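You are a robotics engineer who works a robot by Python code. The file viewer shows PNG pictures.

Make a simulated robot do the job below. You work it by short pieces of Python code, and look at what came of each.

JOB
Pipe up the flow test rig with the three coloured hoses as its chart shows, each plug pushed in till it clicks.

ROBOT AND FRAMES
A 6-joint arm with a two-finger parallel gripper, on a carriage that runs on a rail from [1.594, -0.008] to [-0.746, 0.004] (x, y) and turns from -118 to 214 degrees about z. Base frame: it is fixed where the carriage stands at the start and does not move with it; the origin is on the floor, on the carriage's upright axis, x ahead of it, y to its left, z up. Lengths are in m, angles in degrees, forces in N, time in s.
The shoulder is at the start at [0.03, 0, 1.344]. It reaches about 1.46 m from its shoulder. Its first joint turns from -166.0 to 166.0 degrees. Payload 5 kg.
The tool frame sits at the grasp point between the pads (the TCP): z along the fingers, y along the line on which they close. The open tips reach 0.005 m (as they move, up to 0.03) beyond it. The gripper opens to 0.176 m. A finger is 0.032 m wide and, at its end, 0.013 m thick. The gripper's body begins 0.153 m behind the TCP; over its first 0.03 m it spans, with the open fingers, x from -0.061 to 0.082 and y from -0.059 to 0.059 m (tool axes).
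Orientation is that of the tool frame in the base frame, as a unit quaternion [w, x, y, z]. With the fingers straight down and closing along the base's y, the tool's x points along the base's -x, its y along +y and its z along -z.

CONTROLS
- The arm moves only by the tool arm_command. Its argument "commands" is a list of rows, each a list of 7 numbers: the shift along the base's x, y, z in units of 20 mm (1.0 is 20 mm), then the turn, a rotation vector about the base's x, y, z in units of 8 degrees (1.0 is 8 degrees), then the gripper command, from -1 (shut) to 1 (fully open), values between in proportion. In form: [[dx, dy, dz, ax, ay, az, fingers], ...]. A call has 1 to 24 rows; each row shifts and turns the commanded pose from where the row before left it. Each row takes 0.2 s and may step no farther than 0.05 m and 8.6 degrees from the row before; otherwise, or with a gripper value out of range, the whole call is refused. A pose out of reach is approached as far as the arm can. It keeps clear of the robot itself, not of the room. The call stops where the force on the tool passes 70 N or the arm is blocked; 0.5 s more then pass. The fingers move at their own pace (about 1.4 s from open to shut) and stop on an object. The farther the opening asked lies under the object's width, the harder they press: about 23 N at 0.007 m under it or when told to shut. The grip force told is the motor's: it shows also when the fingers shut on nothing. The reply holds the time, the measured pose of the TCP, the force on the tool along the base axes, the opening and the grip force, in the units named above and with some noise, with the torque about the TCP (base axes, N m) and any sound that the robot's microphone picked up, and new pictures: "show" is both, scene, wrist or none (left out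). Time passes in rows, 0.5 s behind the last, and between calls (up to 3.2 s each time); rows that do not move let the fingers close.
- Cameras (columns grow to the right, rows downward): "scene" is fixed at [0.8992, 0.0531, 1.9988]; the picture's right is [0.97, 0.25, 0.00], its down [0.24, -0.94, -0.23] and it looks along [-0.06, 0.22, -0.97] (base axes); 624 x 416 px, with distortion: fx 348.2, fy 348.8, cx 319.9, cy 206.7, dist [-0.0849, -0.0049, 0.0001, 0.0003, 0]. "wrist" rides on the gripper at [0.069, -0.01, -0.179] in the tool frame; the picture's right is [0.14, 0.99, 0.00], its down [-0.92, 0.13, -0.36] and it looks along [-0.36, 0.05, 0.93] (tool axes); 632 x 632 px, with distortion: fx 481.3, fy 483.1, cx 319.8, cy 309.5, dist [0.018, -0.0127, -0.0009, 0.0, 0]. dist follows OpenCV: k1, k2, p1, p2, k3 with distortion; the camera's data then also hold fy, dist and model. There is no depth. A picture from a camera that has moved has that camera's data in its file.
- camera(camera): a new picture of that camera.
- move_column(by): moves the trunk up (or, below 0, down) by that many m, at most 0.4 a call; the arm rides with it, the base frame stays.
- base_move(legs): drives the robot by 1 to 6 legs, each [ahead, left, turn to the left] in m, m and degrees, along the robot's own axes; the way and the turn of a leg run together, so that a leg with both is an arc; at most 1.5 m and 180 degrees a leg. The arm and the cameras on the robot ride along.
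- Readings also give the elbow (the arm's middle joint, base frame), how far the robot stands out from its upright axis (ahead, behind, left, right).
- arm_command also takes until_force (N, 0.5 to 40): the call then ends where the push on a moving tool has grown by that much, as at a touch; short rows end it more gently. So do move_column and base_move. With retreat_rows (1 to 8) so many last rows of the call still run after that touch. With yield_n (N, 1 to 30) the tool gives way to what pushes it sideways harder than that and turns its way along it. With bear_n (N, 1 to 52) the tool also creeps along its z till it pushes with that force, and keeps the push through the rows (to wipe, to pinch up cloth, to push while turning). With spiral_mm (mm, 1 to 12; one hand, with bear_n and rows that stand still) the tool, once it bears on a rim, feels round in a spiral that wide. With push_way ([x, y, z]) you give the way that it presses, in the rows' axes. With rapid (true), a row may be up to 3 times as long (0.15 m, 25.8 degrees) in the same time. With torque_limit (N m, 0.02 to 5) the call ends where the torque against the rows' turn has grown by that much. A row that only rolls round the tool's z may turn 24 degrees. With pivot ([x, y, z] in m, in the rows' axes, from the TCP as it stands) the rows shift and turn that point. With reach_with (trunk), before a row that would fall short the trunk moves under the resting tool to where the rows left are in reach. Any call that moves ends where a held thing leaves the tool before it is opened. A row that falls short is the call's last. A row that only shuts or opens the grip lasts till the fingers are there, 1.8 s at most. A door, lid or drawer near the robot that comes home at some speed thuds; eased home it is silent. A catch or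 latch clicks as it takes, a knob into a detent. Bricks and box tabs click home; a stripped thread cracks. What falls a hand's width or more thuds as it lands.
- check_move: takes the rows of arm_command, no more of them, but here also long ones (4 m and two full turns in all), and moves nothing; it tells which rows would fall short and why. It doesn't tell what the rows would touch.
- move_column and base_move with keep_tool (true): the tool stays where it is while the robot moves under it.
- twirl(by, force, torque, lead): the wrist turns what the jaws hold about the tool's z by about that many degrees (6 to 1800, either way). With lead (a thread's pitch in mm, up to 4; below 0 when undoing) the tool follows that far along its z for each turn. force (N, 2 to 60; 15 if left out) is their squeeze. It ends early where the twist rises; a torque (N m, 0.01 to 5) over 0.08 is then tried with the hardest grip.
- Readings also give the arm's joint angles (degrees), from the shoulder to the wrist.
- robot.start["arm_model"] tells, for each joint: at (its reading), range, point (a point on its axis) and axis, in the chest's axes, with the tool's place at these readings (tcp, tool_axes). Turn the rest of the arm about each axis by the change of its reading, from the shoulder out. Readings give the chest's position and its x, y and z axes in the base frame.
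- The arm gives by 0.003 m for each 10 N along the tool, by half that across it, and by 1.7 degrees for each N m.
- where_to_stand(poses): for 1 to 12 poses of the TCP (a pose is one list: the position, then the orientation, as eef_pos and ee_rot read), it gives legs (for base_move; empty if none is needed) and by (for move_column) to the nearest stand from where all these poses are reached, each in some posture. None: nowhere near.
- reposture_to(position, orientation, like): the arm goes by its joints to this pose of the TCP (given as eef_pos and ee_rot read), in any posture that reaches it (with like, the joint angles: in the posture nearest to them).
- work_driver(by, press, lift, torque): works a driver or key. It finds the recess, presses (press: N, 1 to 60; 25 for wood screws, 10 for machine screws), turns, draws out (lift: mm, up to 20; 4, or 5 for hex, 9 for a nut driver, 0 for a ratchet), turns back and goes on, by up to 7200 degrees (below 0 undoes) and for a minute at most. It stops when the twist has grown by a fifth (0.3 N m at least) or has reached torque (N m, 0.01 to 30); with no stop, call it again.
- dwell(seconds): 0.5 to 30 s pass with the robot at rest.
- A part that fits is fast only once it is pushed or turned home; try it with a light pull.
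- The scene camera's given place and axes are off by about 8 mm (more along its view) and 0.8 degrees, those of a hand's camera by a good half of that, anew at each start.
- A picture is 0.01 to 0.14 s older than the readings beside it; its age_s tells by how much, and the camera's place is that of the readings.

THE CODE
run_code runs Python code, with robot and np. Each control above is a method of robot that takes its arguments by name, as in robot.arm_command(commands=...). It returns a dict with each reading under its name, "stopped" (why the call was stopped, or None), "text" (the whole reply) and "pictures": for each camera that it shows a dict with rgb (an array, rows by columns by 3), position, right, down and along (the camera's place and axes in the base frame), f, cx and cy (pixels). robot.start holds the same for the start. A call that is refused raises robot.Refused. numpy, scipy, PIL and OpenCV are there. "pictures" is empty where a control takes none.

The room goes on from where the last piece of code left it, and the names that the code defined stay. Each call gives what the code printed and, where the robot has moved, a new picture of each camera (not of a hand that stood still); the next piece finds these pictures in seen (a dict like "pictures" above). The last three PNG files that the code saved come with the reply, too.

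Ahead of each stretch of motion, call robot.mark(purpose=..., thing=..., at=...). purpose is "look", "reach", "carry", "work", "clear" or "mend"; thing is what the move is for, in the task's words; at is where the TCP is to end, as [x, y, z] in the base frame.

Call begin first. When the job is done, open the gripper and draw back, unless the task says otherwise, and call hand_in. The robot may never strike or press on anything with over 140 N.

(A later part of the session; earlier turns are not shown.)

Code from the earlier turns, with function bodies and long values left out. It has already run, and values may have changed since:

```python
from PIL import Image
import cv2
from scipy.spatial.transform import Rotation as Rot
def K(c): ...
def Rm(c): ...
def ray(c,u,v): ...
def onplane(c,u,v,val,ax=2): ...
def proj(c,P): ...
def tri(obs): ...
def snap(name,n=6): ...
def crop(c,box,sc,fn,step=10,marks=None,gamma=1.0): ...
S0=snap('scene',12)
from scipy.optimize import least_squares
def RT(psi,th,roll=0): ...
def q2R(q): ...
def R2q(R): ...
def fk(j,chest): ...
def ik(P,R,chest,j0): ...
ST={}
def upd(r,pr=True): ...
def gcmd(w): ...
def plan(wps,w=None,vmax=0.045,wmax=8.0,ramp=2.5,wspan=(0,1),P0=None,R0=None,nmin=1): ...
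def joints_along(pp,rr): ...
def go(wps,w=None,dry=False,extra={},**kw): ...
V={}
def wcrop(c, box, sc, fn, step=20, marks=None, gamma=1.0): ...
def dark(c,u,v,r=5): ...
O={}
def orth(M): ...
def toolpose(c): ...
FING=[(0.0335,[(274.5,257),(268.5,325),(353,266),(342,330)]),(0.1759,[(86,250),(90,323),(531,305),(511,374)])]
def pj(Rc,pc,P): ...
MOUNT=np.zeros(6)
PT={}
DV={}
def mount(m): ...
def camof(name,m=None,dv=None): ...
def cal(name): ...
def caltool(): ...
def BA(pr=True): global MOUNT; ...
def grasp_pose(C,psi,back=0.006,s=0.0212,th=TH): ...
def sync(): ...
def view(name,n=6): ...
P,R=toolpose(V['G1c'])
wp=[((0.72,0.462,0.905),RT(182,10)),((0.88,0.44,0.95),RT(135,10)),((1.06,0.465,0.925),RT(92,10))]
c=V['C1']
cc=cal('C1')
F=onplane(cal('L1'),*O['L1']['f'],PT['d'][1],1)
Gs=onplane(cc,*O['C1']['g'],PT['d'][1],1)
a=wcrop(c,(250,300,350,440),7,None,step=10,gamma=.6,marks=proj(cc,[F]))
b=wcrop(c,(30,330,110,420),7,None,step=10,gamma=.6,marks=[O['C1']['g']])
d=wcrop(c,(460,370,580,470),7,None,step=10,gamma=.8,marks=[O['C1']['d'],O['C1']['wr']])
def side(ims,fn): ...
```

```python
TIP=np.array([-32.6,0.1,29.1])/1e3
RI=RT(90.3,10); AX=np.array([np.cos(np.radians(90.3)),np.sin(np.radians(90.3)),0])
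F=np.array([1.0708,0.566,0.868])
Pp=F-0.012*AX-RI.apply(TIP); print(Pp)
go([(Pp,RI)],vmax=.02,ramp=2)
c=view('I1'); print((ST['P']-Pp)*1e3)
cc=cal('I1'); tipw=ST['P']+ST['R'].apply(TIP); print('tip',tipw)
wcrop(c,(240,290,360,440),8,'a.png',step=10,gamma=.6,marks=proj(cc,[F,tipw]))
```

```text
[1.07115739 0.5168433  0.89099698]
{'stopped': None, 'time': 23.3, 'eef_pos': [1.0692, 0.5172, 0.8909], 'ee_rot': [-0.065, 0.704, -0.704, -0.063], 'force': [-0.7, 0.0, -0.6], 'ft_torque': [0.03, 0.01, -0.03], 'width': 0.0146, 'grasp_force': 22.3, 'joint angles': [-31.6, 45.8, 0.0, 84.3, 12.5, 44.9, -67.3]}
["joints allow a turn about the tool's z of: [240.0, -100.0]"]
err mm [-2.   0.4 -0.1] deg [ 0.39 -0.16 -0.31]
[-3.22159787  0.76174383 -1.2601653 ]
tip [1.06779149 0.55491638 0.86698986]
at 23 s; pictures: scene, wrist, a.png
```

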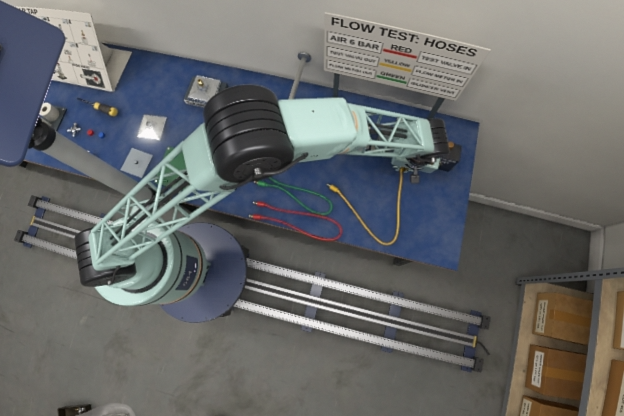

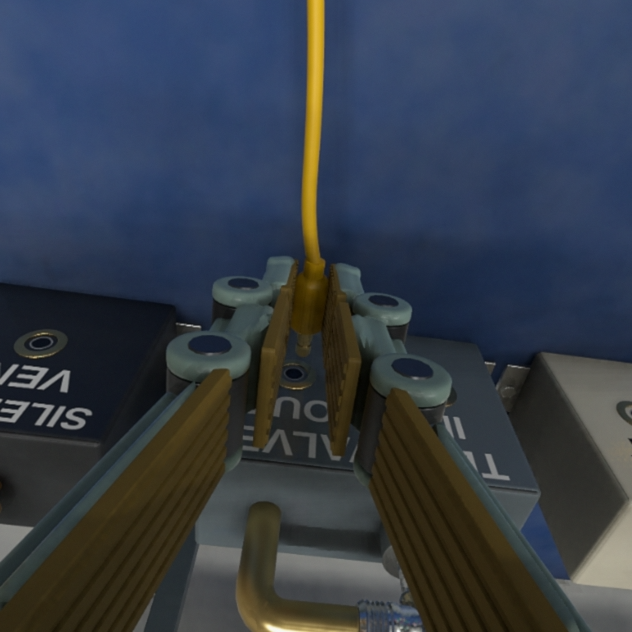

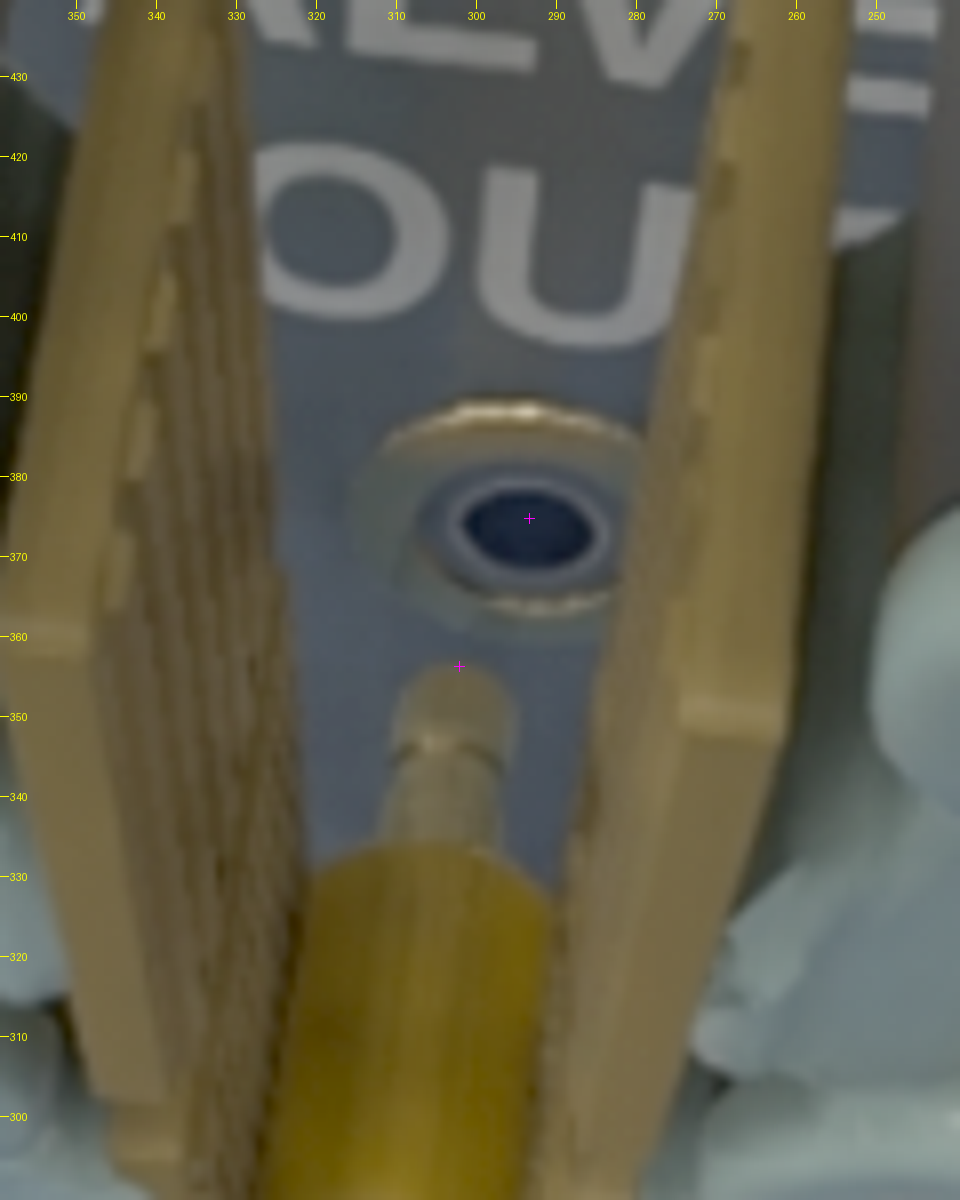

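```python
c=view('I1b'); print(ST['P'],toolpose(V['I1'])[0])
for n in ('I1','I1b'):
    c=V[n]; O[n]=dict(f=dark(c,293.7,373.4,10),g=dark(c,41,343,11)); print(O[n])
O['I1']={}
BA()
wcrop(c,(0,300,120,400),8,'a.png',step=10,gamma=.6,marks=[O['I1b']['g']])
```

```text
[1.06793579 0.51760505 0.88973681] [1.06793579 0.51760505 0.88973681]
{'f': (293.37461886236986, 373.14866996109765), 'g': (40.81160386795598, 342.39942480826943)}
{'f': (293.35903130287653, 373.1571489001692), 'g': (40.81789324200151, 342.40293208587417)}
L1 {'a': [0.1, 0.1], 'b': [-0.0, -0.1], 'br': [0.5, 0.3], 'btr': [0.3, 0.2], 'c': [-0.1, -0.0], 'd': [-0.0, -0.0], 'f': [-0.0, -0.0], 'g2': [-0.5, -0.5], 'wl': [0.0, -0.0], 'wr': [-0.0, -0.1], 'y1': [-0.6, -0.3], 'y1t': [0.0, 0.3], 'y2': [0.0, 0.0]}
L2 {'b': [-0.2, -0.1], 'br': [0.1, -0.2], 'btr': [0.0, -0.2], 'c': [0.0, 0.0], 'g2': [-0.1, 0.7], 'wl': [0.3, 0.3], 'y1': [0.1, 0.1], 'y1t': [0.4, 0.1], 'y2': [0.0, -0.0]}
L3 {'a': [0.0, -0.1], 'b': [0.1, 0.1], 'br': [-0.0, -0.1], 'wl': [-0.1, -0.3], 'y1': [-0.1, 0.2], 'y1t': [-0.2, -0.2]}
G1 {'b': [-0.0, -0.0]}
C1 {'d': [0.0, 0.0], 'g': [0.1, -0.1], 'wr': [0.0, 0.1]}
I1b {'f': [0.0, 0.0], 'g': [-0.1, 0.1]}
fing 0.0335 0.0251 [[1.3, -0.0], [0.7, -1.8], [-0.5, 0.6], [0.1, 1.8]]
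fing 0.1759 0.0032 [[-0.9, -1.5], [-1.2, 0.5], [1.0, -1.1], [-0.3, -1.4]]
fing 0.0297 0.0261 [[-0.2, -0.6], [-0.5, -0.2], [0.4, -0.0], [-0.1, 0.4]]
mount mm [3.4 4.4 1.7] deg [-0.21 -0.03  0.47] sd [0.9 0.7 3. ] [0.14 0.17 0.15] hw 0.01561698867354604 5.9871361039360724e-05
a [0.6514 0.5643 0.87  ] [1.3 0.8 3.1]
b [0.7209 0.5645 0.8694] [1.1 1.  3.2]
br [0.7549 0.5649 0.8229] [1.1 1.3 3.9]
btr [0.7546 0.5649 0.9246] [1.4 2.2 3.7]
c [0.8255 0.5635 0.8698] [0.9 1.5 3.6]
d [0.8953 0.566  0.8676] [0.9 1.4 3.6]
f [1.071  0.5664 0.8666] [0.6 2.1 4.2]
g [1.1957 0.5703 0.8612] [3.4 5.  6.9]
g2 [0.6117 0.3588 0.8294] [1.3 0.8 3.2]
wl [0.7918 0.5649 0.8214] [0.9 1.3 3.9]
wr [0.9299 0.5667 0.8199] [1.1 1.9 4.1]
y1 [0.6991 0.4661 0.8283] [1.  0.5 3.2]
y1t [0.6717 0.463  0.8302] [1.1 0.6 3.2]
y2 [0.7006 0.425  0.8299] [1.1 0.8 3.3]
at 23 s; pictures: a.png
```

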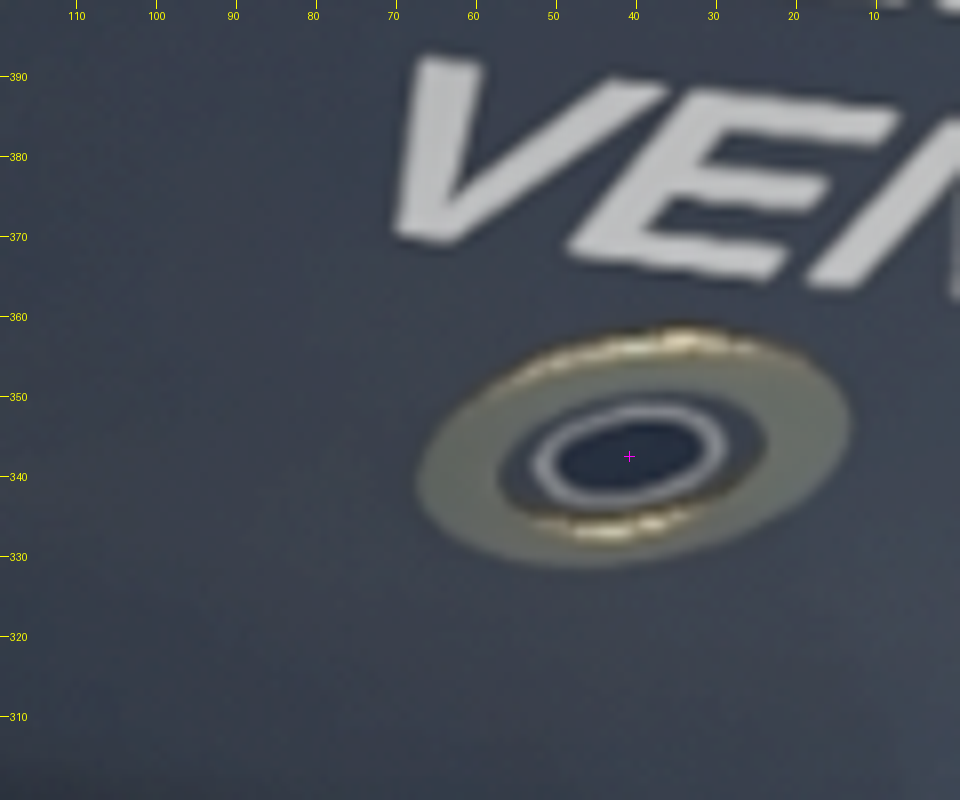

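```python
POSN=.0007
def BA(pr=True):
    global MOUNT,ROW
    names=[n for n in O if O[n]]; pts=sorted({k for n in names for k in O[n] if len(k)==1 or sum(k in O[m] for m in names)>1})
    X0=[PT[k] if k in PT else (onplane(cal([n for n in names if k in O[n]][0]),*O[[n for n in names if k in O[n]][0]][k],.5645,1) if len(k)==1 else tri([(cal(n),*O[n][k]) for n in names if k in O[n]])[0]) for k in pts]
    nv=len(names);nf=len(FING); so=[i for i,k in enumerate(pts) if len(k)==1]
    x0=np.r_[MOUNT,np.concatenate([DV.get(n,np.zeros(6)) for n in names]),np.ravel(X0),.5645,0,.8695,[0.025 if w<.1 else .005 for w,_ in FING],0.0158,0]
    def un(x):
        return x[:6],x[6:6+6*nv].reshape(-1,6),x[6+6*nv:6+6*nv+3*len(pts)].reshape(-1,3),x[-2-nf:-2],x[-2],x[-1],x[-5-nf:-2-nf]
    TP={n:toolpose(V[n]) for n in names}
    def f(x,rep=False):
        m,dv,X,zf,hw,dw,row=un(x); res=[m[:3]/.004,m[3:]/np.radians(.45),dv[:,:3].ravel()/POSN,dv[:,3:].ravel()/np.radians(.1),[(hw-.016)/.0007,dw/.001]]
        res+=[(X[so,1]-row[0]-row[1]*(X[so,0]-.9))/.0002,(X[so,2]-row[2])/.0002]
        Rm_,pm=mount(m)
        for i,n in enumerate(names):
            ks=[k for k in pts if k in O[n]]
            if not ks: continue
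            R=Rot.from_rotvec(dv[i,3:])*TP[n][1]; Rc=(R*Rm_).as_matrix(); pc=TP[n][0]+dv[i,:3]+R.apply(pm)
            e=pj(Rc,pc,X[[pts.index(k) for k in ks]])-np.array([O[n][k] for k in ks])
            res.append((e/np.array([[.25 if len(k)==1 else .9] for k in ks])).ravel())
            if rep: print(n,np.round(dv[i,:3]*1e3,1),np.round(np.degrees(dv[i,3:]),2),{k:np.round(v,1).tolist() for k,v in zip(ks,e) if len(k)==1})
        for (w,uv),z in zip(FING,zf):
            h=w/2+dw; e=pj(Rm_.as_matrix(),pm,np.array([[hw,-h,z],[-hw,-h,z],[hw,h,z],[-hw,h,z]]))-np.array(uv); res.append(e.ravel()/(1.5 if w<.1 else 3))
        return np.concatenate(res)
    s=least_squares(f,x0,x_scale=.001); m,dv,X,zf,hw,dw,ROW=un(s.x)
    MOUNT=m.copy()
    for i,n in enumerate(names): DV[n]=dv[i].copy()
    for k,p in zip(pts,X): PT[k]=p.copy()
    if pr:
        f(s.x,True)
        print('mount mm',np.round(m[:3]*1e3,1),'deg',np.round(np.degrees(m[3:]),2),'zf',np.round(zf,4),'row',np.round(ROW,4),'yaw',np.degrees(ROW[1]))
        print({k:np.round(PT[k],4).tolist() for k in pts})
O['G1c']=dict(b=dark(V['G1c'],24.5,248,11))
BA()
# hole size on the face plane, per view
import scipy.ndimage as ni
def holefit(n,k,rad=0.0042):
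    cc=cal(n); s=np.linspace(-.014,.014,281); X,Z=np.meshgrid(s,s)
    Pw=PT[k]+np.c_[X.ravel(),0*X.ravel(),-Z.ravel()]; uv=pj(Rm(cc),cc['position'],Pw).reshape(281,281,2).astype(np.float32)
    im=cv2.remap(cc['rgb'],uv[...,0],uv[...,1],cv2.INTER_CUBIC); g=im.astype(float).sum(2); rr=np.hypot(X,Z)
    band=np.abs(Z)<.5*np.abs(X)+1e-4
    bins=np.arange(.002,.0062,.0001); pr=np.array([g[(abs(rr-b)<1e-4)&band].mean() for b in bins])
    lo=pr[:5].mean(); hi=pr.max(); i=np.argmax(pr>(lo+hi)/2); r=bins[i-1]+1e-4*((lo+hi)/2-pr[i-1])/(pr[i]-pr[i-1])
    return Image.fromarray((255*(im/255.)**.6).astype(np.uint8)),r,bins[np.argmax(pr)]
ims=[]
for n,k in [('L3','b'),('G1','b'),('C1','g'),('I1b','g'),('I1b','f')]:
    im,r_,pk=holefit(n,k); ims.append(im); print(n,k,round(r_*1e3,3),pk)
side(ims,'a.png')
cc=cal('G1c'); P,R=toolpose(V['G1c']); P=P+DV['G1c'][:3]
print('tip',np.round(R.inv().apply(onplane(cc,301.6,356.5,PT['y1'][2])-P)*1e3,1))
```

```text
L1 [ 0.6 -0.2  0.3] [ 0.04 -0.05 -0.03] {'a': [0.2, 0.1], 'b': [-0.1, -0.0], 'c': [-0.1, -0.0], 'd': [0.0, -0.0], 'e': [0.0, -0.0], 'f': [-0.1, 0.0]}
L2 [-0.1  0.1  0.1] [-0.03  0.02 -0.01] {'b': [-0.0, -0.1], 'c': [-0.1, 0.1]}
L3 [-0.2 -0.2 -0.5] [-0.   -0.04 -0.  ] {'a': [-0.0, -0.1], 'b': [0.0, 0.1]}
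G1 [ 0.4 -0.1 -0.3] [-0.01  0.   -0.02] {'b': [0.0, -0.0]}
G1c [-0.3  0.4  0.4] [ 0.01 -0.    0.01] {'b': [-0.0, 0.0]}
C1 [-0.7  0.2 -0.4] [-0.01  0.03  0.03] {'d': [-0.0, 0.0], 'g': [0.1, 0.0]}
I1b [ 0.2 -0.2  0.4] [ 0.   -0.02 -0.01] {'f': [0.0, -0.0], 'g': [-0.0, 0.0]}
mount mm [ 3.7  4.6 -0.5] deg [-0.13 -0.01  0.44] zf [0.024  0.0015 0.025 ] row [ 0.564  -0.0032  0.8708] yaw -0.1845694420039729
{'a': [0.6515, 0.5648, 0.8708], 'b': [0.7216, 0.5647, 0.8708], 'br': [0.7555, 0.5653, 0.824], 'btr': [0.7551, 0.5655, 0.9258], 'c': [0.8263, 0.5642, 0.8707], 'd': [0.8961, 0.564, 0.8708], 'e': [1.0011, 0.5637, 0.8708], 'f': [1.0711, 0.5635, 0.8708], 'g': [1.1911, 0.5631, 0.8708], 'g2': [0.6118, 0.3584, 0.8301], 'wl': [0.7926, 0.5653, 0.8225], 'wr': [0.9306, 0.5646, 0.8236], 'y1': [0.6995, 0.4662, 0.8292], 'y1t': [0.672, 0.4631, 0.831], 'y2': [0.701, 0.425, 0.8306]}
L3 b 3.922 0.004599999999999996
G1 b 3.995 0.004499999999999995
C1 g 3.815 0.004499999999999995
I1b g 3.902 0.004499999999999995
I1b f 4.015 0.004599999999999996
tip [-33.6  -0.   29.7]
at 23 s; pictures: a.png
```

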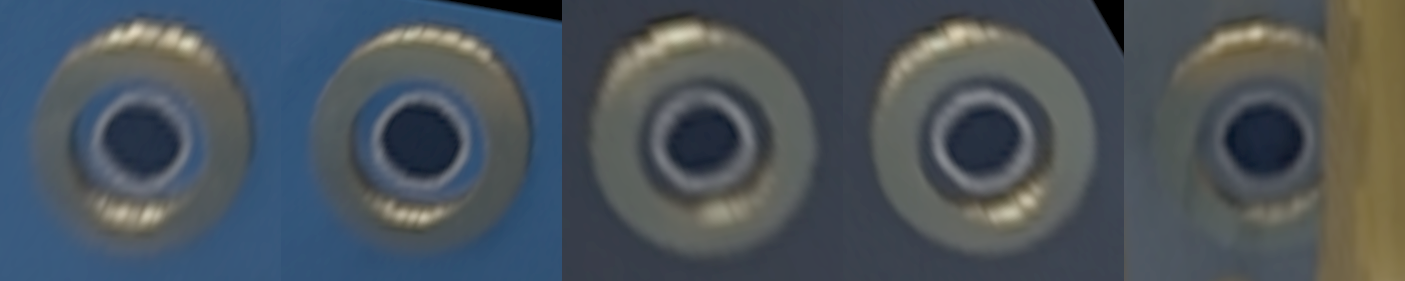

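```python
ZP=0.8300
cc=cal('G1c'); P,R=toolpose(V['G1c']); P=P+DV['G1c'][:3]
TIP=R.inv().apply(onplane(cc,302.0,356.5,ZP)-P); print(TIP)
def tp(n):
    P,R=toolpose(V[n]); d=DV.get(n,np.zeros(6)); return P+d[:3],Rot.from_rotvec(d[3:])*R
P,R=tp('I1b'); tipw=P+R.apply(TIP); print('tip',tipw, 'axis',R.apply(RT(90,10).inv().apply([0,1,0])))
RI=RT(89.8,10); AX=np.array([0.0032,1,0])
d=PT['f']-0.003*AX-tipw; print(d*1e3)
go([(ST['P']+[d[0],d[1]*.4,d[2]],RI),(ST['P']+d,RI)],vmax=.005,ramp=1)
c=view('I2'); cc=cal('I2'); tipw=ST['P']+ST['R'].apply(TIP); print('tip-f',(tipw-PT['f'])*1e3)
wcrop(c,(250,300,350,410),9,'a.png',step=10,gamma=.6,marks=proj(cc,[PT['f'],tipw]))
```

```text
[-0.0330887   0.00012347  0.02877892]
tip [1.06802078 0.55512179 0.86775618] axis [-0.00319558  0.99997181  0.00679463]
[3.09638686 5.35592519 3.00974772]
{'stopped': None, 'time': 24.3, 'eef_pos': [1.0727, 0.5229, 0.8932], 'ee_rot': [-0.057, 0.705, -0.704, -0.063], 'force': [-0.2, 0.8, -1.1], 'ft_torque': [0.0, -0.01, -0.04], 'width': 0.0146, 'grasp_force': 23.0, 'joint angles': [-31.9, 46.4, 0.0, 82.3, 11.7, 47.1, -66.1]}
["joints allow a turn about the tool's z of: [230.0, -100.0]"]
err mm [ 1.7 -0.1  0.5] deg [-0.26  0.48  0.32]
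tip-f [ 0.35963719 -3.6682236   0.66048691]
at 24 s; pictures: scene, wrist, a.png
```

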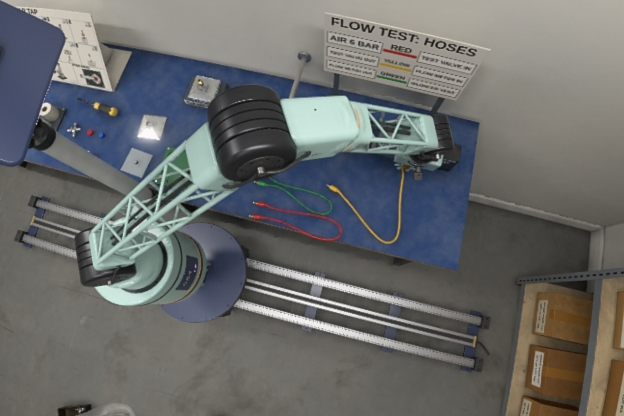

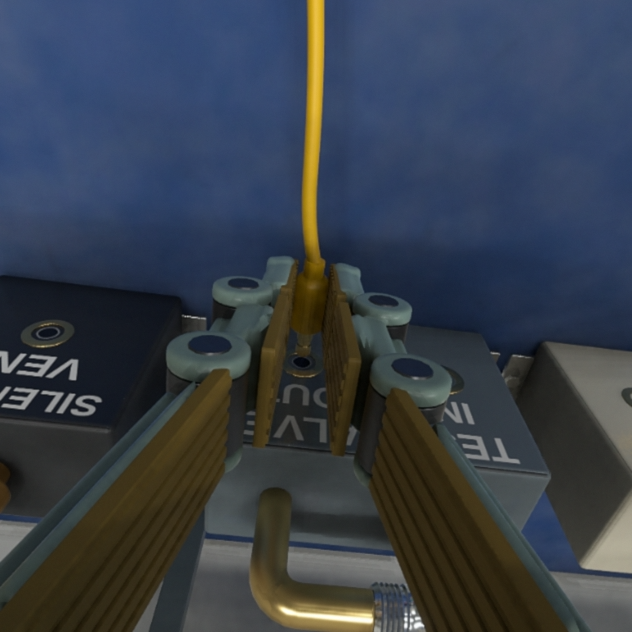

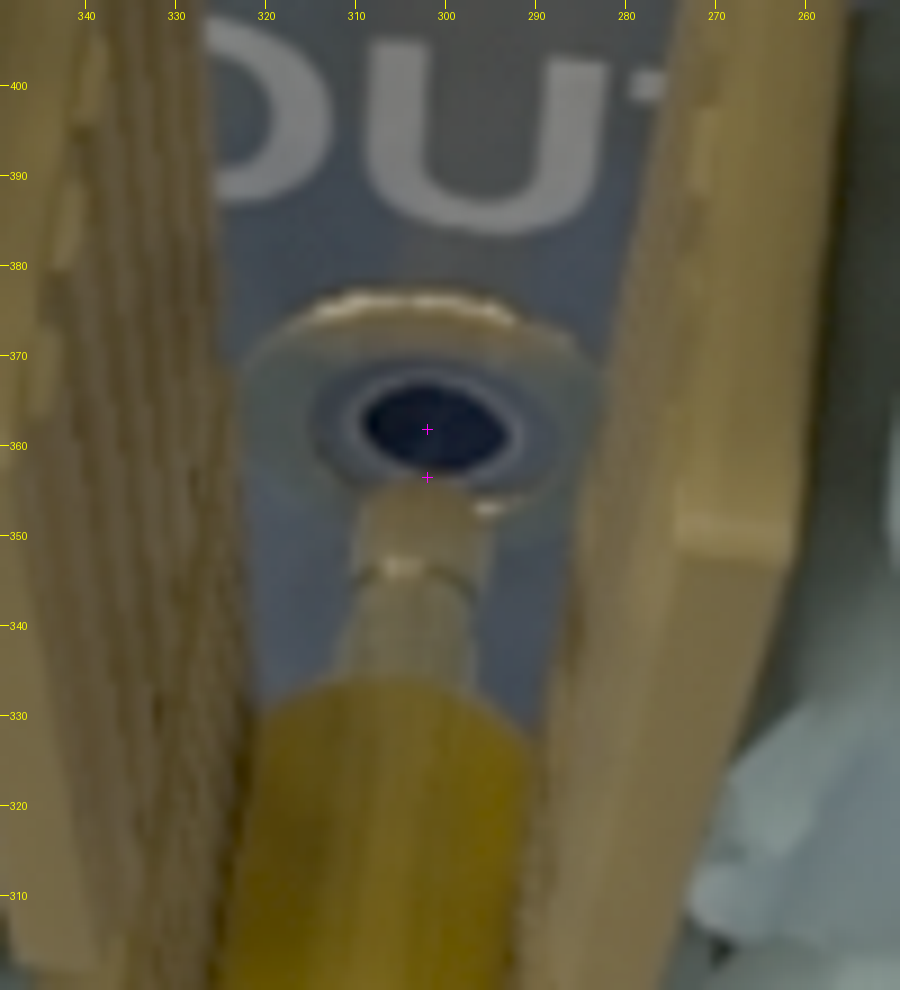

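```python
def push(d,n,uf=None,w=0,**kw):
    rows=[[*(np.array(d)/n/.02),0,0,0,gcmd(w)] for i in range(n)]
    rows=[[float(x) for x in r] for r in rows]
    if uf: kw['until_force']=uf
    return upd(robot.arm_command(commands=rows,**kw))
robot.mark(purpose='work',thing='yellow plug into TEST VALVE OUT',at=(ST['P']+AX*.019).tolist())
r=push(AX*.021+[0,0,-0.0003],9,uf=18)
c=view('I3'); cc=cal('I3'); tipw=ST['P']+ST['R'].apply(TIP); print('tip-f',(tipw-PT['f'])*1e3)
wcrop(c,(250,250,360,400),8,'a.png',step=10,gamma=.6,marks=proj(cc,[PT['f'],tipw]))
```

```text
{'stopped': None, 'time': 26.4, 'eef_pos': [1.0729, 0.5394, 0.8945], 'ee_rot': [-0.052, 0.706, -0.704, -0.059], 'force': [-1.4, -12.8, -2.4], 'ft_torque': [-0.37, 0.07, 0.1], 'width': 0.0146, 'grasp_force': 22.4, 'joint angles': [-33.0, 47.4, 0.0, 80.1, 10.6, 48.7, -64.2]}
["joints allow a turn about the tool's z of: [230.0, -100.0]"]
tip-f [ 0.0355946  13.07926189 -1.18162737]
at 26 s; pictures: scene, wrist, a.png
```

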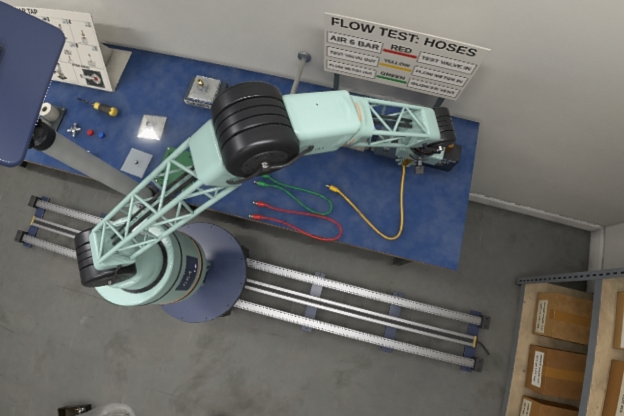

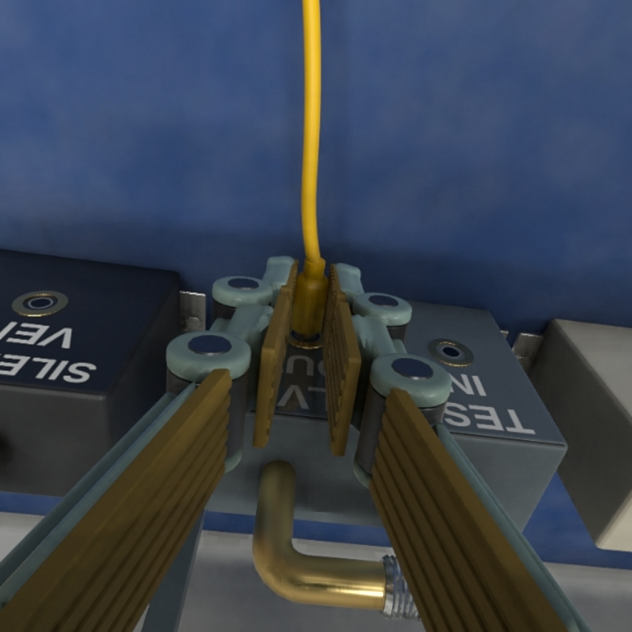

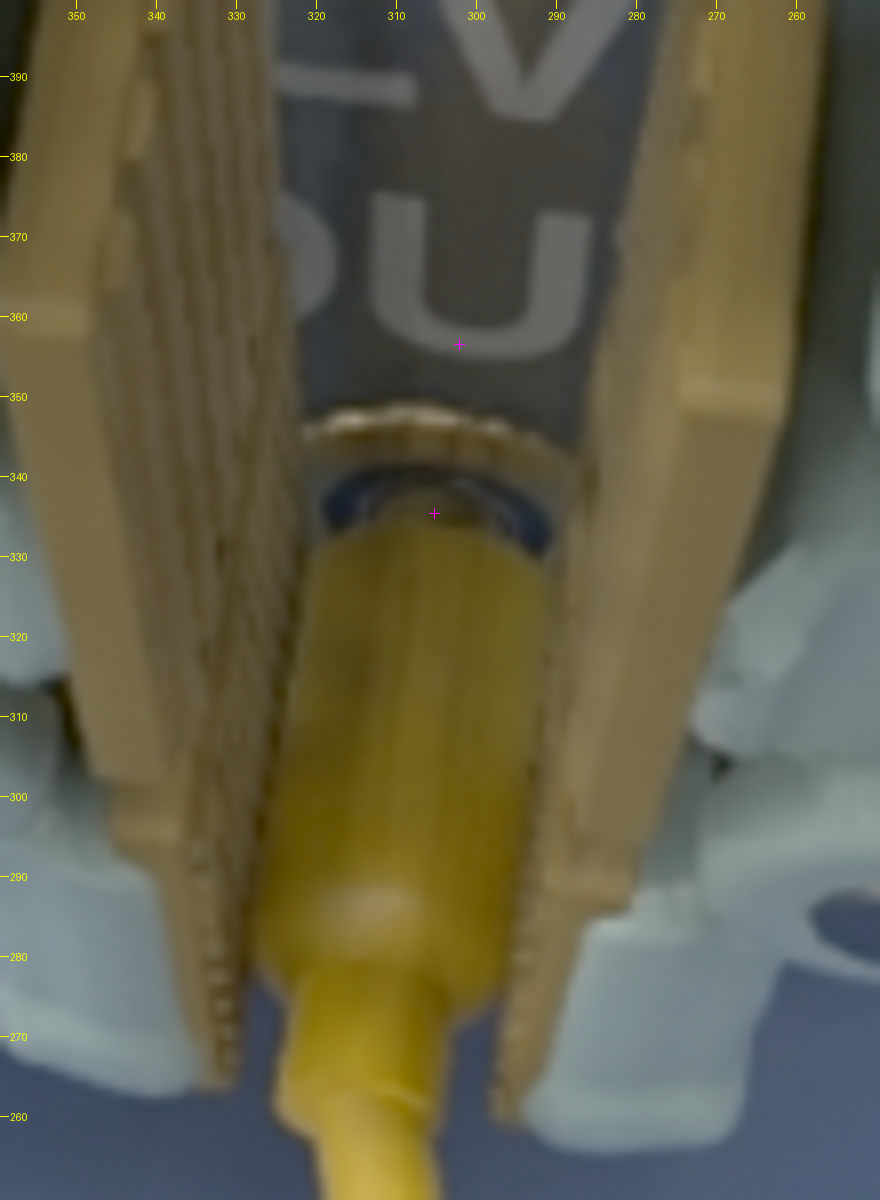

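```python
r=push(AX*.006,4,uf=18)
print(r['text'])
c=view('I4'); cc=cal('I4'); tipw=ST['P']+ST['R'].apply(TIP); print('tip-f',(tipw-PT['f'])*1e3)
wcrop(c,(250,250,360,400),8,'a.png',step=10,gamma=.6,marks=proj(cc,[PT['f'],tipw]))
```

```text
{'stopped': None, 'time': 27.4, 'eef_pos': [1.0726, 0.5447, 0.8943], 'ee_rot': [-0.05, 0.705, -0.705, -0.058], 'force': [-4.7, -21.9, -2.1], 'ft_torque': [-0.57, 0.11, 0.03], 'width': 0.0146, 'grasp_force': 22.5, 'joint angles': [-33.3, 47.6, 0.0, 79.5, 10.2, 49.2, -63.5]}
["joints allow a turn about the tool's z of: [230.0, -100.0]", 'heard: snap']
time: 27.4
eef_pos: [1.0726, 0.5447, 0.8943]
ee_rot: [-0.05, 0.705, -0.705, -0.058]
force: [-4.7, -21.9, -2.1]
ft_torque: [-0.57, 0.11, 0.03]
width: 0.0146
grasp_force: 22.5
joint angles: [-33.3, 47.6, 0.0, 79.5, 10.2, 49.2, -63.5]
elbow: [0.7395, 0.2773, 1.471]
joints allow a turn about the tool's z of: [230.0, -100.0]
trunk travel left (down, up): [-0.033, 0.317]
robot x, y, heading: [0.2813, -0.002, -0.4]
stands out: [1.543, 1.257, 0.587, 0.247]
chest position: [0.2798, -0.0017, 1.0656]
chest axes: [[1.0, -0.007, 0.0001], [0.007, 1.0, 0.0006], [-0.0001, -0.0006, 1.0]]
heard: snap
tip-f [-1.08562755 18.08679454 -0.82464457]
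at 27 s; pictures: scene, wrist, a.png
```

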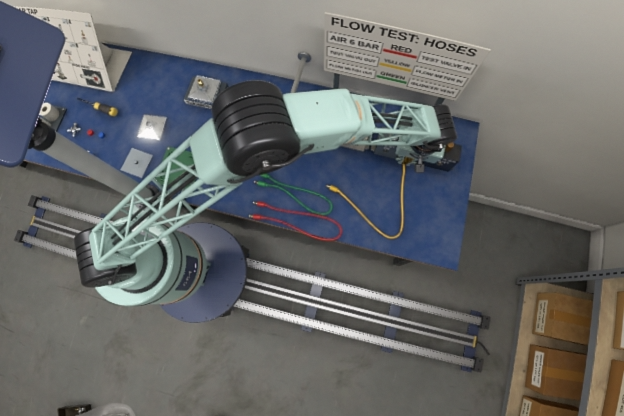

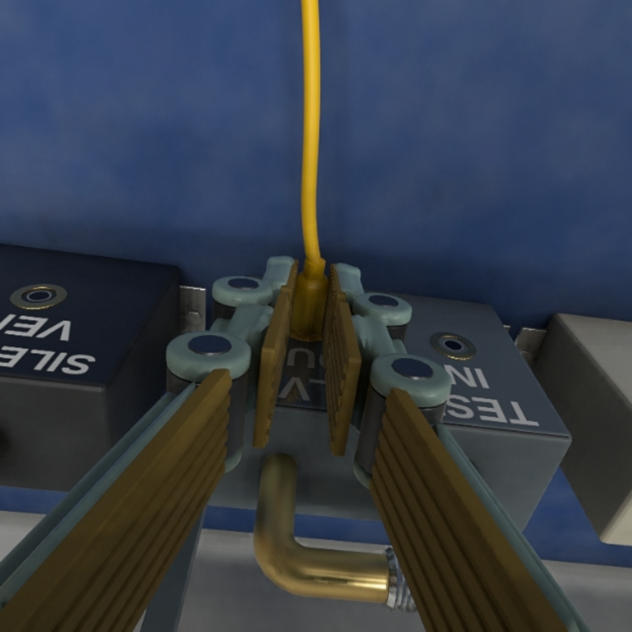

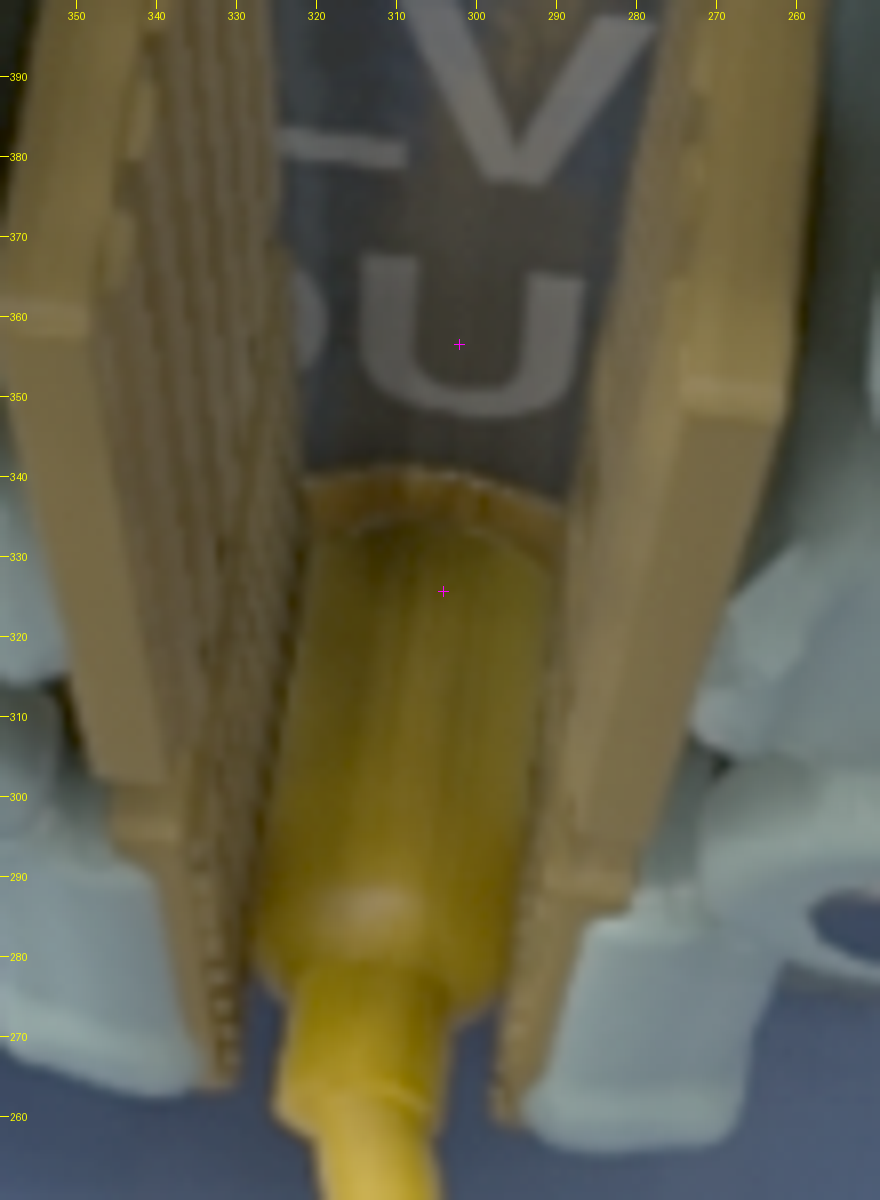

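```python
r=push(-AX*.007,3)
c=view('I5'); cc=cal('I5'); tipw=ST['P']+ST['R'].apply(TIP); print('tip-f',(tipw-PT['f'])*1e3)
wcrop(c,(250,250,360,400),6,'a.png',step=10,gamma=.6)
S1=snap('scene',8); crop(S1,(240,140,440,270),7,'b.png',gamma=.8)
```

```text
{'stopped': None, 'time': 28.2, 'eef_pos': [1.0724, 0.5444, 0.8941], 'ee_rot': [-0.055, 0.705, -0.704, -0.06], 'force': [1.2, -2.5, -4.2], 'ft_torque': [-0.08, -0.08, -0.11], 'width': 0.0146, 'grasp_force': 22.7, 'joint angles': [-33.1, 47.3, 0.0, 80.3, 10.8, 48.2, -64.1]}
["joints allow a turn about the tool's z of: [230.0, -100.0]"]
tip-f [-0.16446474 17.66174003 -0.84785046]
at 28 s; pictures: scene, wrist, a.png, b.png
```

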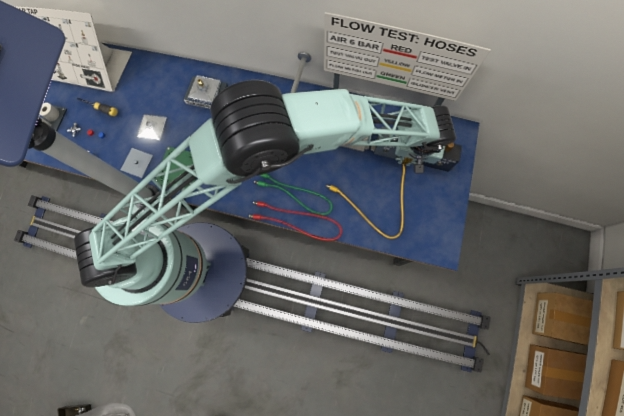

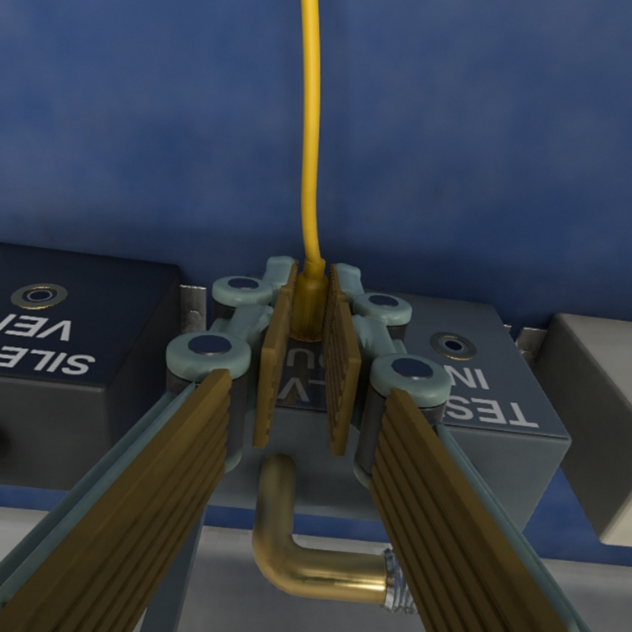

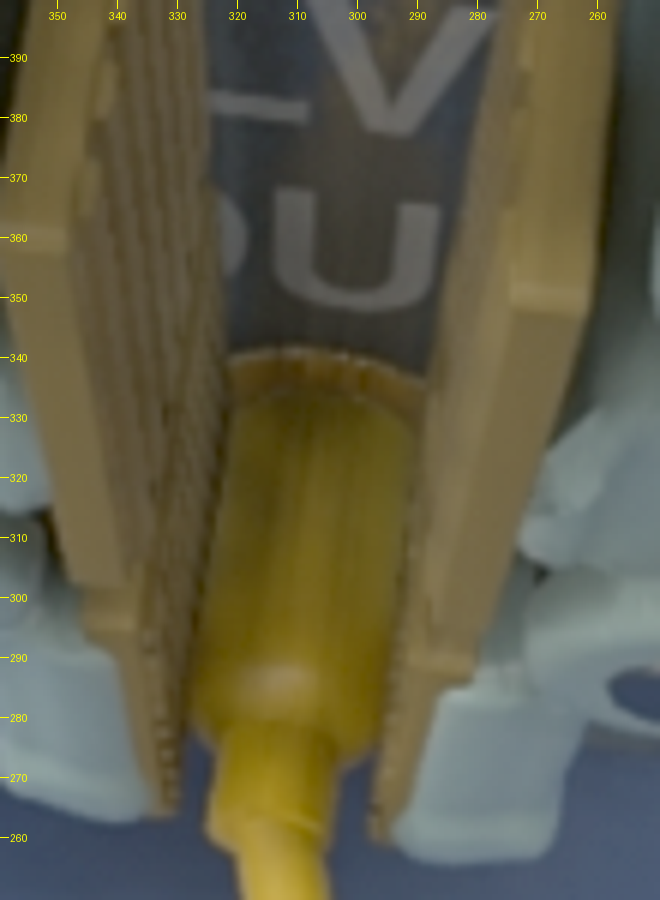

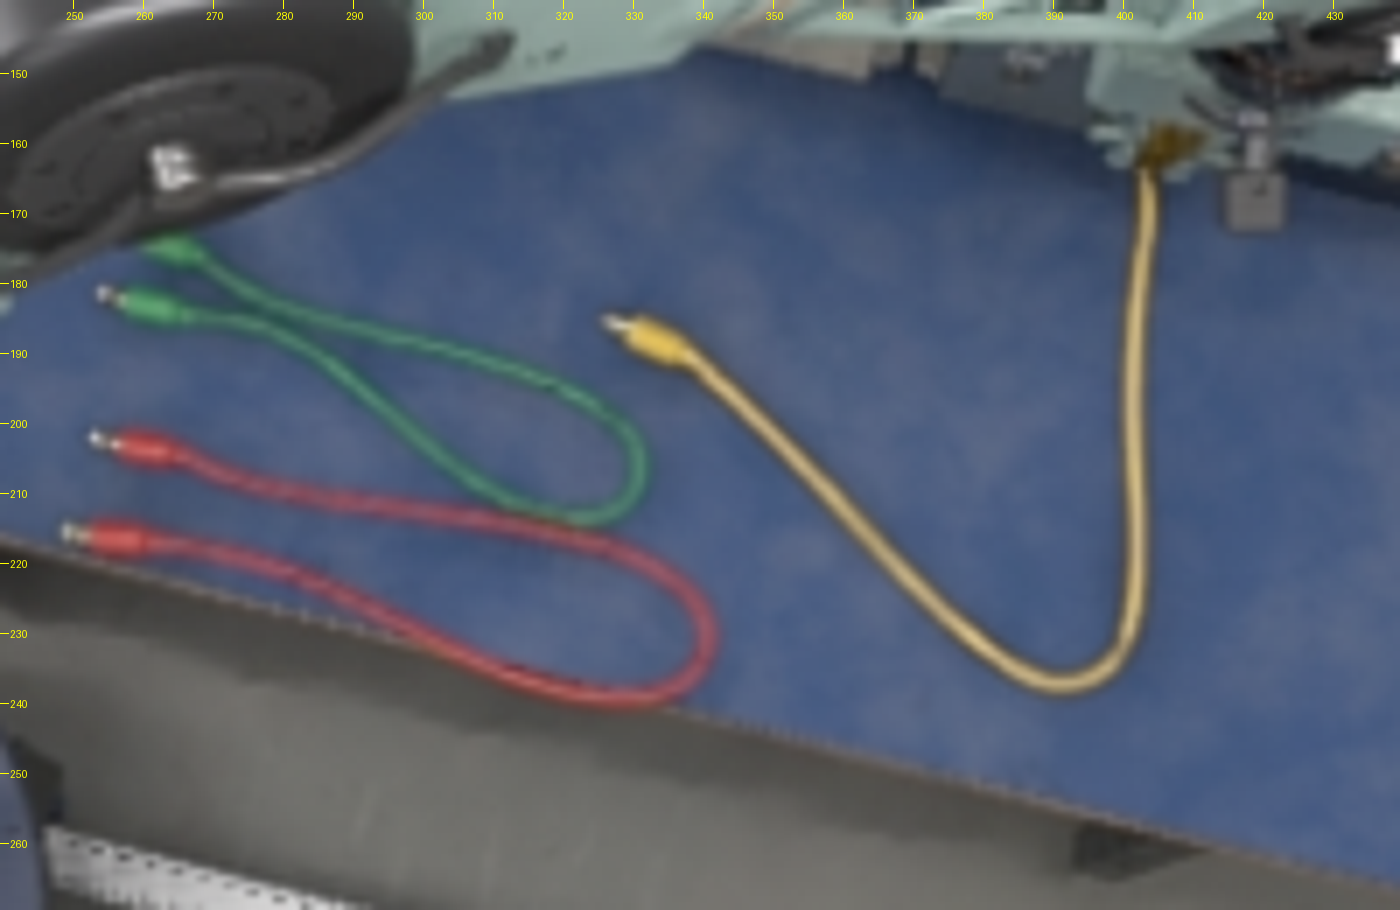

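```python
r=push(-AX*.003+[0,0,-.0005],2)
c=view('I6',3); tipw=ST['P']+ST['R'].apply(TIP); print('tip-f',(tipw-PT['f'])*1e3)
# scene camera refit on points known from the wrist camera
sobs={'a':(287,127),'b':(306.5,131.7),'c':(335.5,139),'d':(355,143.7),'e':(385,150),'f':(405,154.7),'g':(439,163),'y1':(293.6,160.6),'y2':(291.2,171.5),'g2':(261,183.3),'wl':(326,142.5),'wr':(363,151),'br':(316,139.5)}
def scam(x,c):
    c=dict(c); M=Rot.from_rotvec(x[3:]).as_matrix()@Rm(S0); c['right'],c['down'],c['along']=M.T; c['position']=S0['position']+x[:3]; return c
def fs(x): return np.r_[((proj(scam(x,S0),[PT[k] for k in sobs])-np.array(list(sobs.values())))/.4).ravel(),x[:3]/.008,x[3:]/np.radians(.8)]
SX=least_squares(fs,np.zeros(6),x_scale=.01).x; print(SX,np.round(fs(SX)[:-6]*.4,1))
def splug(c,body,tip):
    B=onplane(scam(SX,c),*body,ZP);T=onplane(scam(SX,c),*tip,ZP); psi=np.degrees(np.arctan2(*(T-B)[[1,0]]))%360; print(np.round(B,4),round(psi,1)); return B,psi
B,psi=splug(S1,(333.3,188.1),(326.3,185.2))
```

```text
{'stopped': None, 'time': 28.8, 'eef_pos': [1.0723, 0.5442, 0.8939], 'ee_rot': [-0.058, 0.705, -0.704, -0.062], 'force': [-0.8, 4.1, -4.4], 'ft_torque': [0.07, -0.02, -0.02], 'width': 0.0146, 'grasp_force': 22.4, 'joint angles': [-33.0, 47.2, 0.0, 80.6, 11.3, 47.8, -64.7]}
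["joints allow a turn about the tool's z of: [230.0, -100.0]"]
tip-f [ 0.21029092 17.03950264 -0.31730703]
[-0.00062206  0.0040574  -0.01420841  0.00753131  0.00398139 -0.00931106] [-0.1  0.6 -0.2  0.3  0.  -0.3  0.2 -0.4 -0.1  0.3 -0.2  0.3 -0.2  0.2
  0.1  0.  -0.1 -0.2  0.4 -0.1 -0.1 -0.5  0.4 -0.3 -0.   0.1]
[0.8586 0.4013 0.83  ] 170.5
at 29 s; pictures: scene, wrist
```

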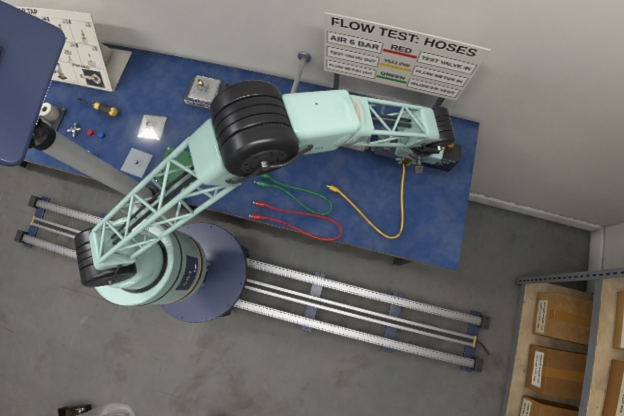

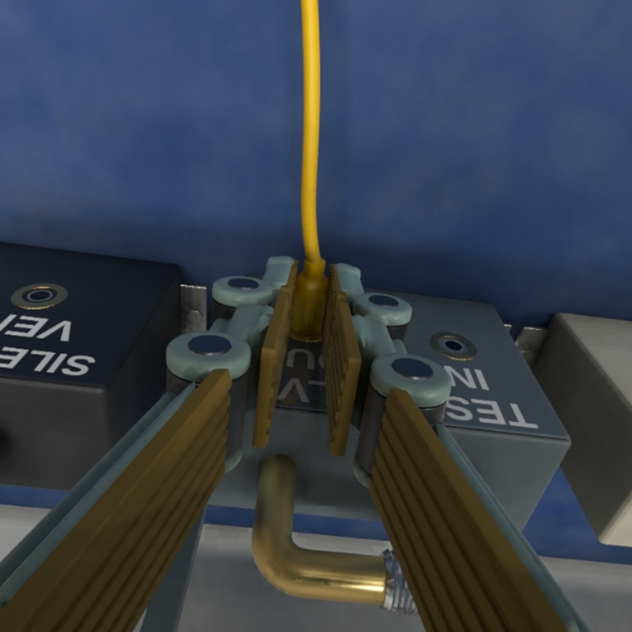

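```python
def release(w=0.030):
    r=robot.arm_command(commands=[[0,0,0,0,0,0,gcmd(w)]]); ST['w']=w; upd(r); sync()
robot.mark(purpose='clear',thing='yellow plug in TEST VALVE OUT',at=(ST['P']+[0,-.012,.04]).tolist())
release()
SG=0.0222
G,RG=grasp_pose(B,psi,back=0.006,s=SG)
P0=ST['P'].copy()
wp=[(P0+[0,-.010,.035],RI),(np.array([0.98,0.46,0.945]),RT(125,10)),(G+[0.003,0,0.030],RG)]
robot.mark(purpose='reach',thing='yellow hose, second plug',at=G.tolist())
go(wp,dry=True,vmax=.035)
go(wp,vmax=.035)
c=view('P2'); cc=cal('P2')
wcrop(c,(230,200,400,380),7,'a.png',step=10,gamma=.7,marks=proj(cc,[B]))
```

```text
{'stopped': None, 'time': 30.4, 'eef_pos': [1.0711, 0.5432, 0.8941], 'ee_rot': [0.058, -0.704, 0.705, 0.062], 'force': [-0.1, -0.7, 1.2], 'ft_torque': [-0.04, 0.03, -0.02], 'width': 0.0294, 'grasp_force': 0.1, 'joint angles': [-33.0, 47.2, 0.0, 80.5, 11.3, 47.9, -64.6]}
['mean force: [-0.27, -0.39, 0.01]', "joints allow a turn about the tool's z of: [230.0, -100.0]"]
14 rows; jmin [ -33.   36.    0.   81.   10.   44. -146.] jmax [-31.  47.   0. 108.  13.  51. -65.] step [1. 2. 0. 4. 1. 2. 9.]
every row is in reach
{'stopped': None, 'time': 33.7, 'eef_pos': [0.8734, 0.3973, 0.8847], 'ee_rot': [-0.01, 0.993, -0.084, -0.088], 'force': [-0.9, -0.6, -0.1], 'ft_torque': [-0.01, 0.02, 0.01], 'width': 0.0294, 'grasp_force': 0.2, 'joint angles': [-32.4, 35.9, 0.0, 107.9, 9.9, 44.0, -145.9]}
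["joints allow a turn about the tool's z of: [310.0, -20.0]"]
err mm [ 2.  -2.3  2.8] deg [ 0.31  0.1  -0.19]
at 34 s; pictures: scene, wrist, a.png
```

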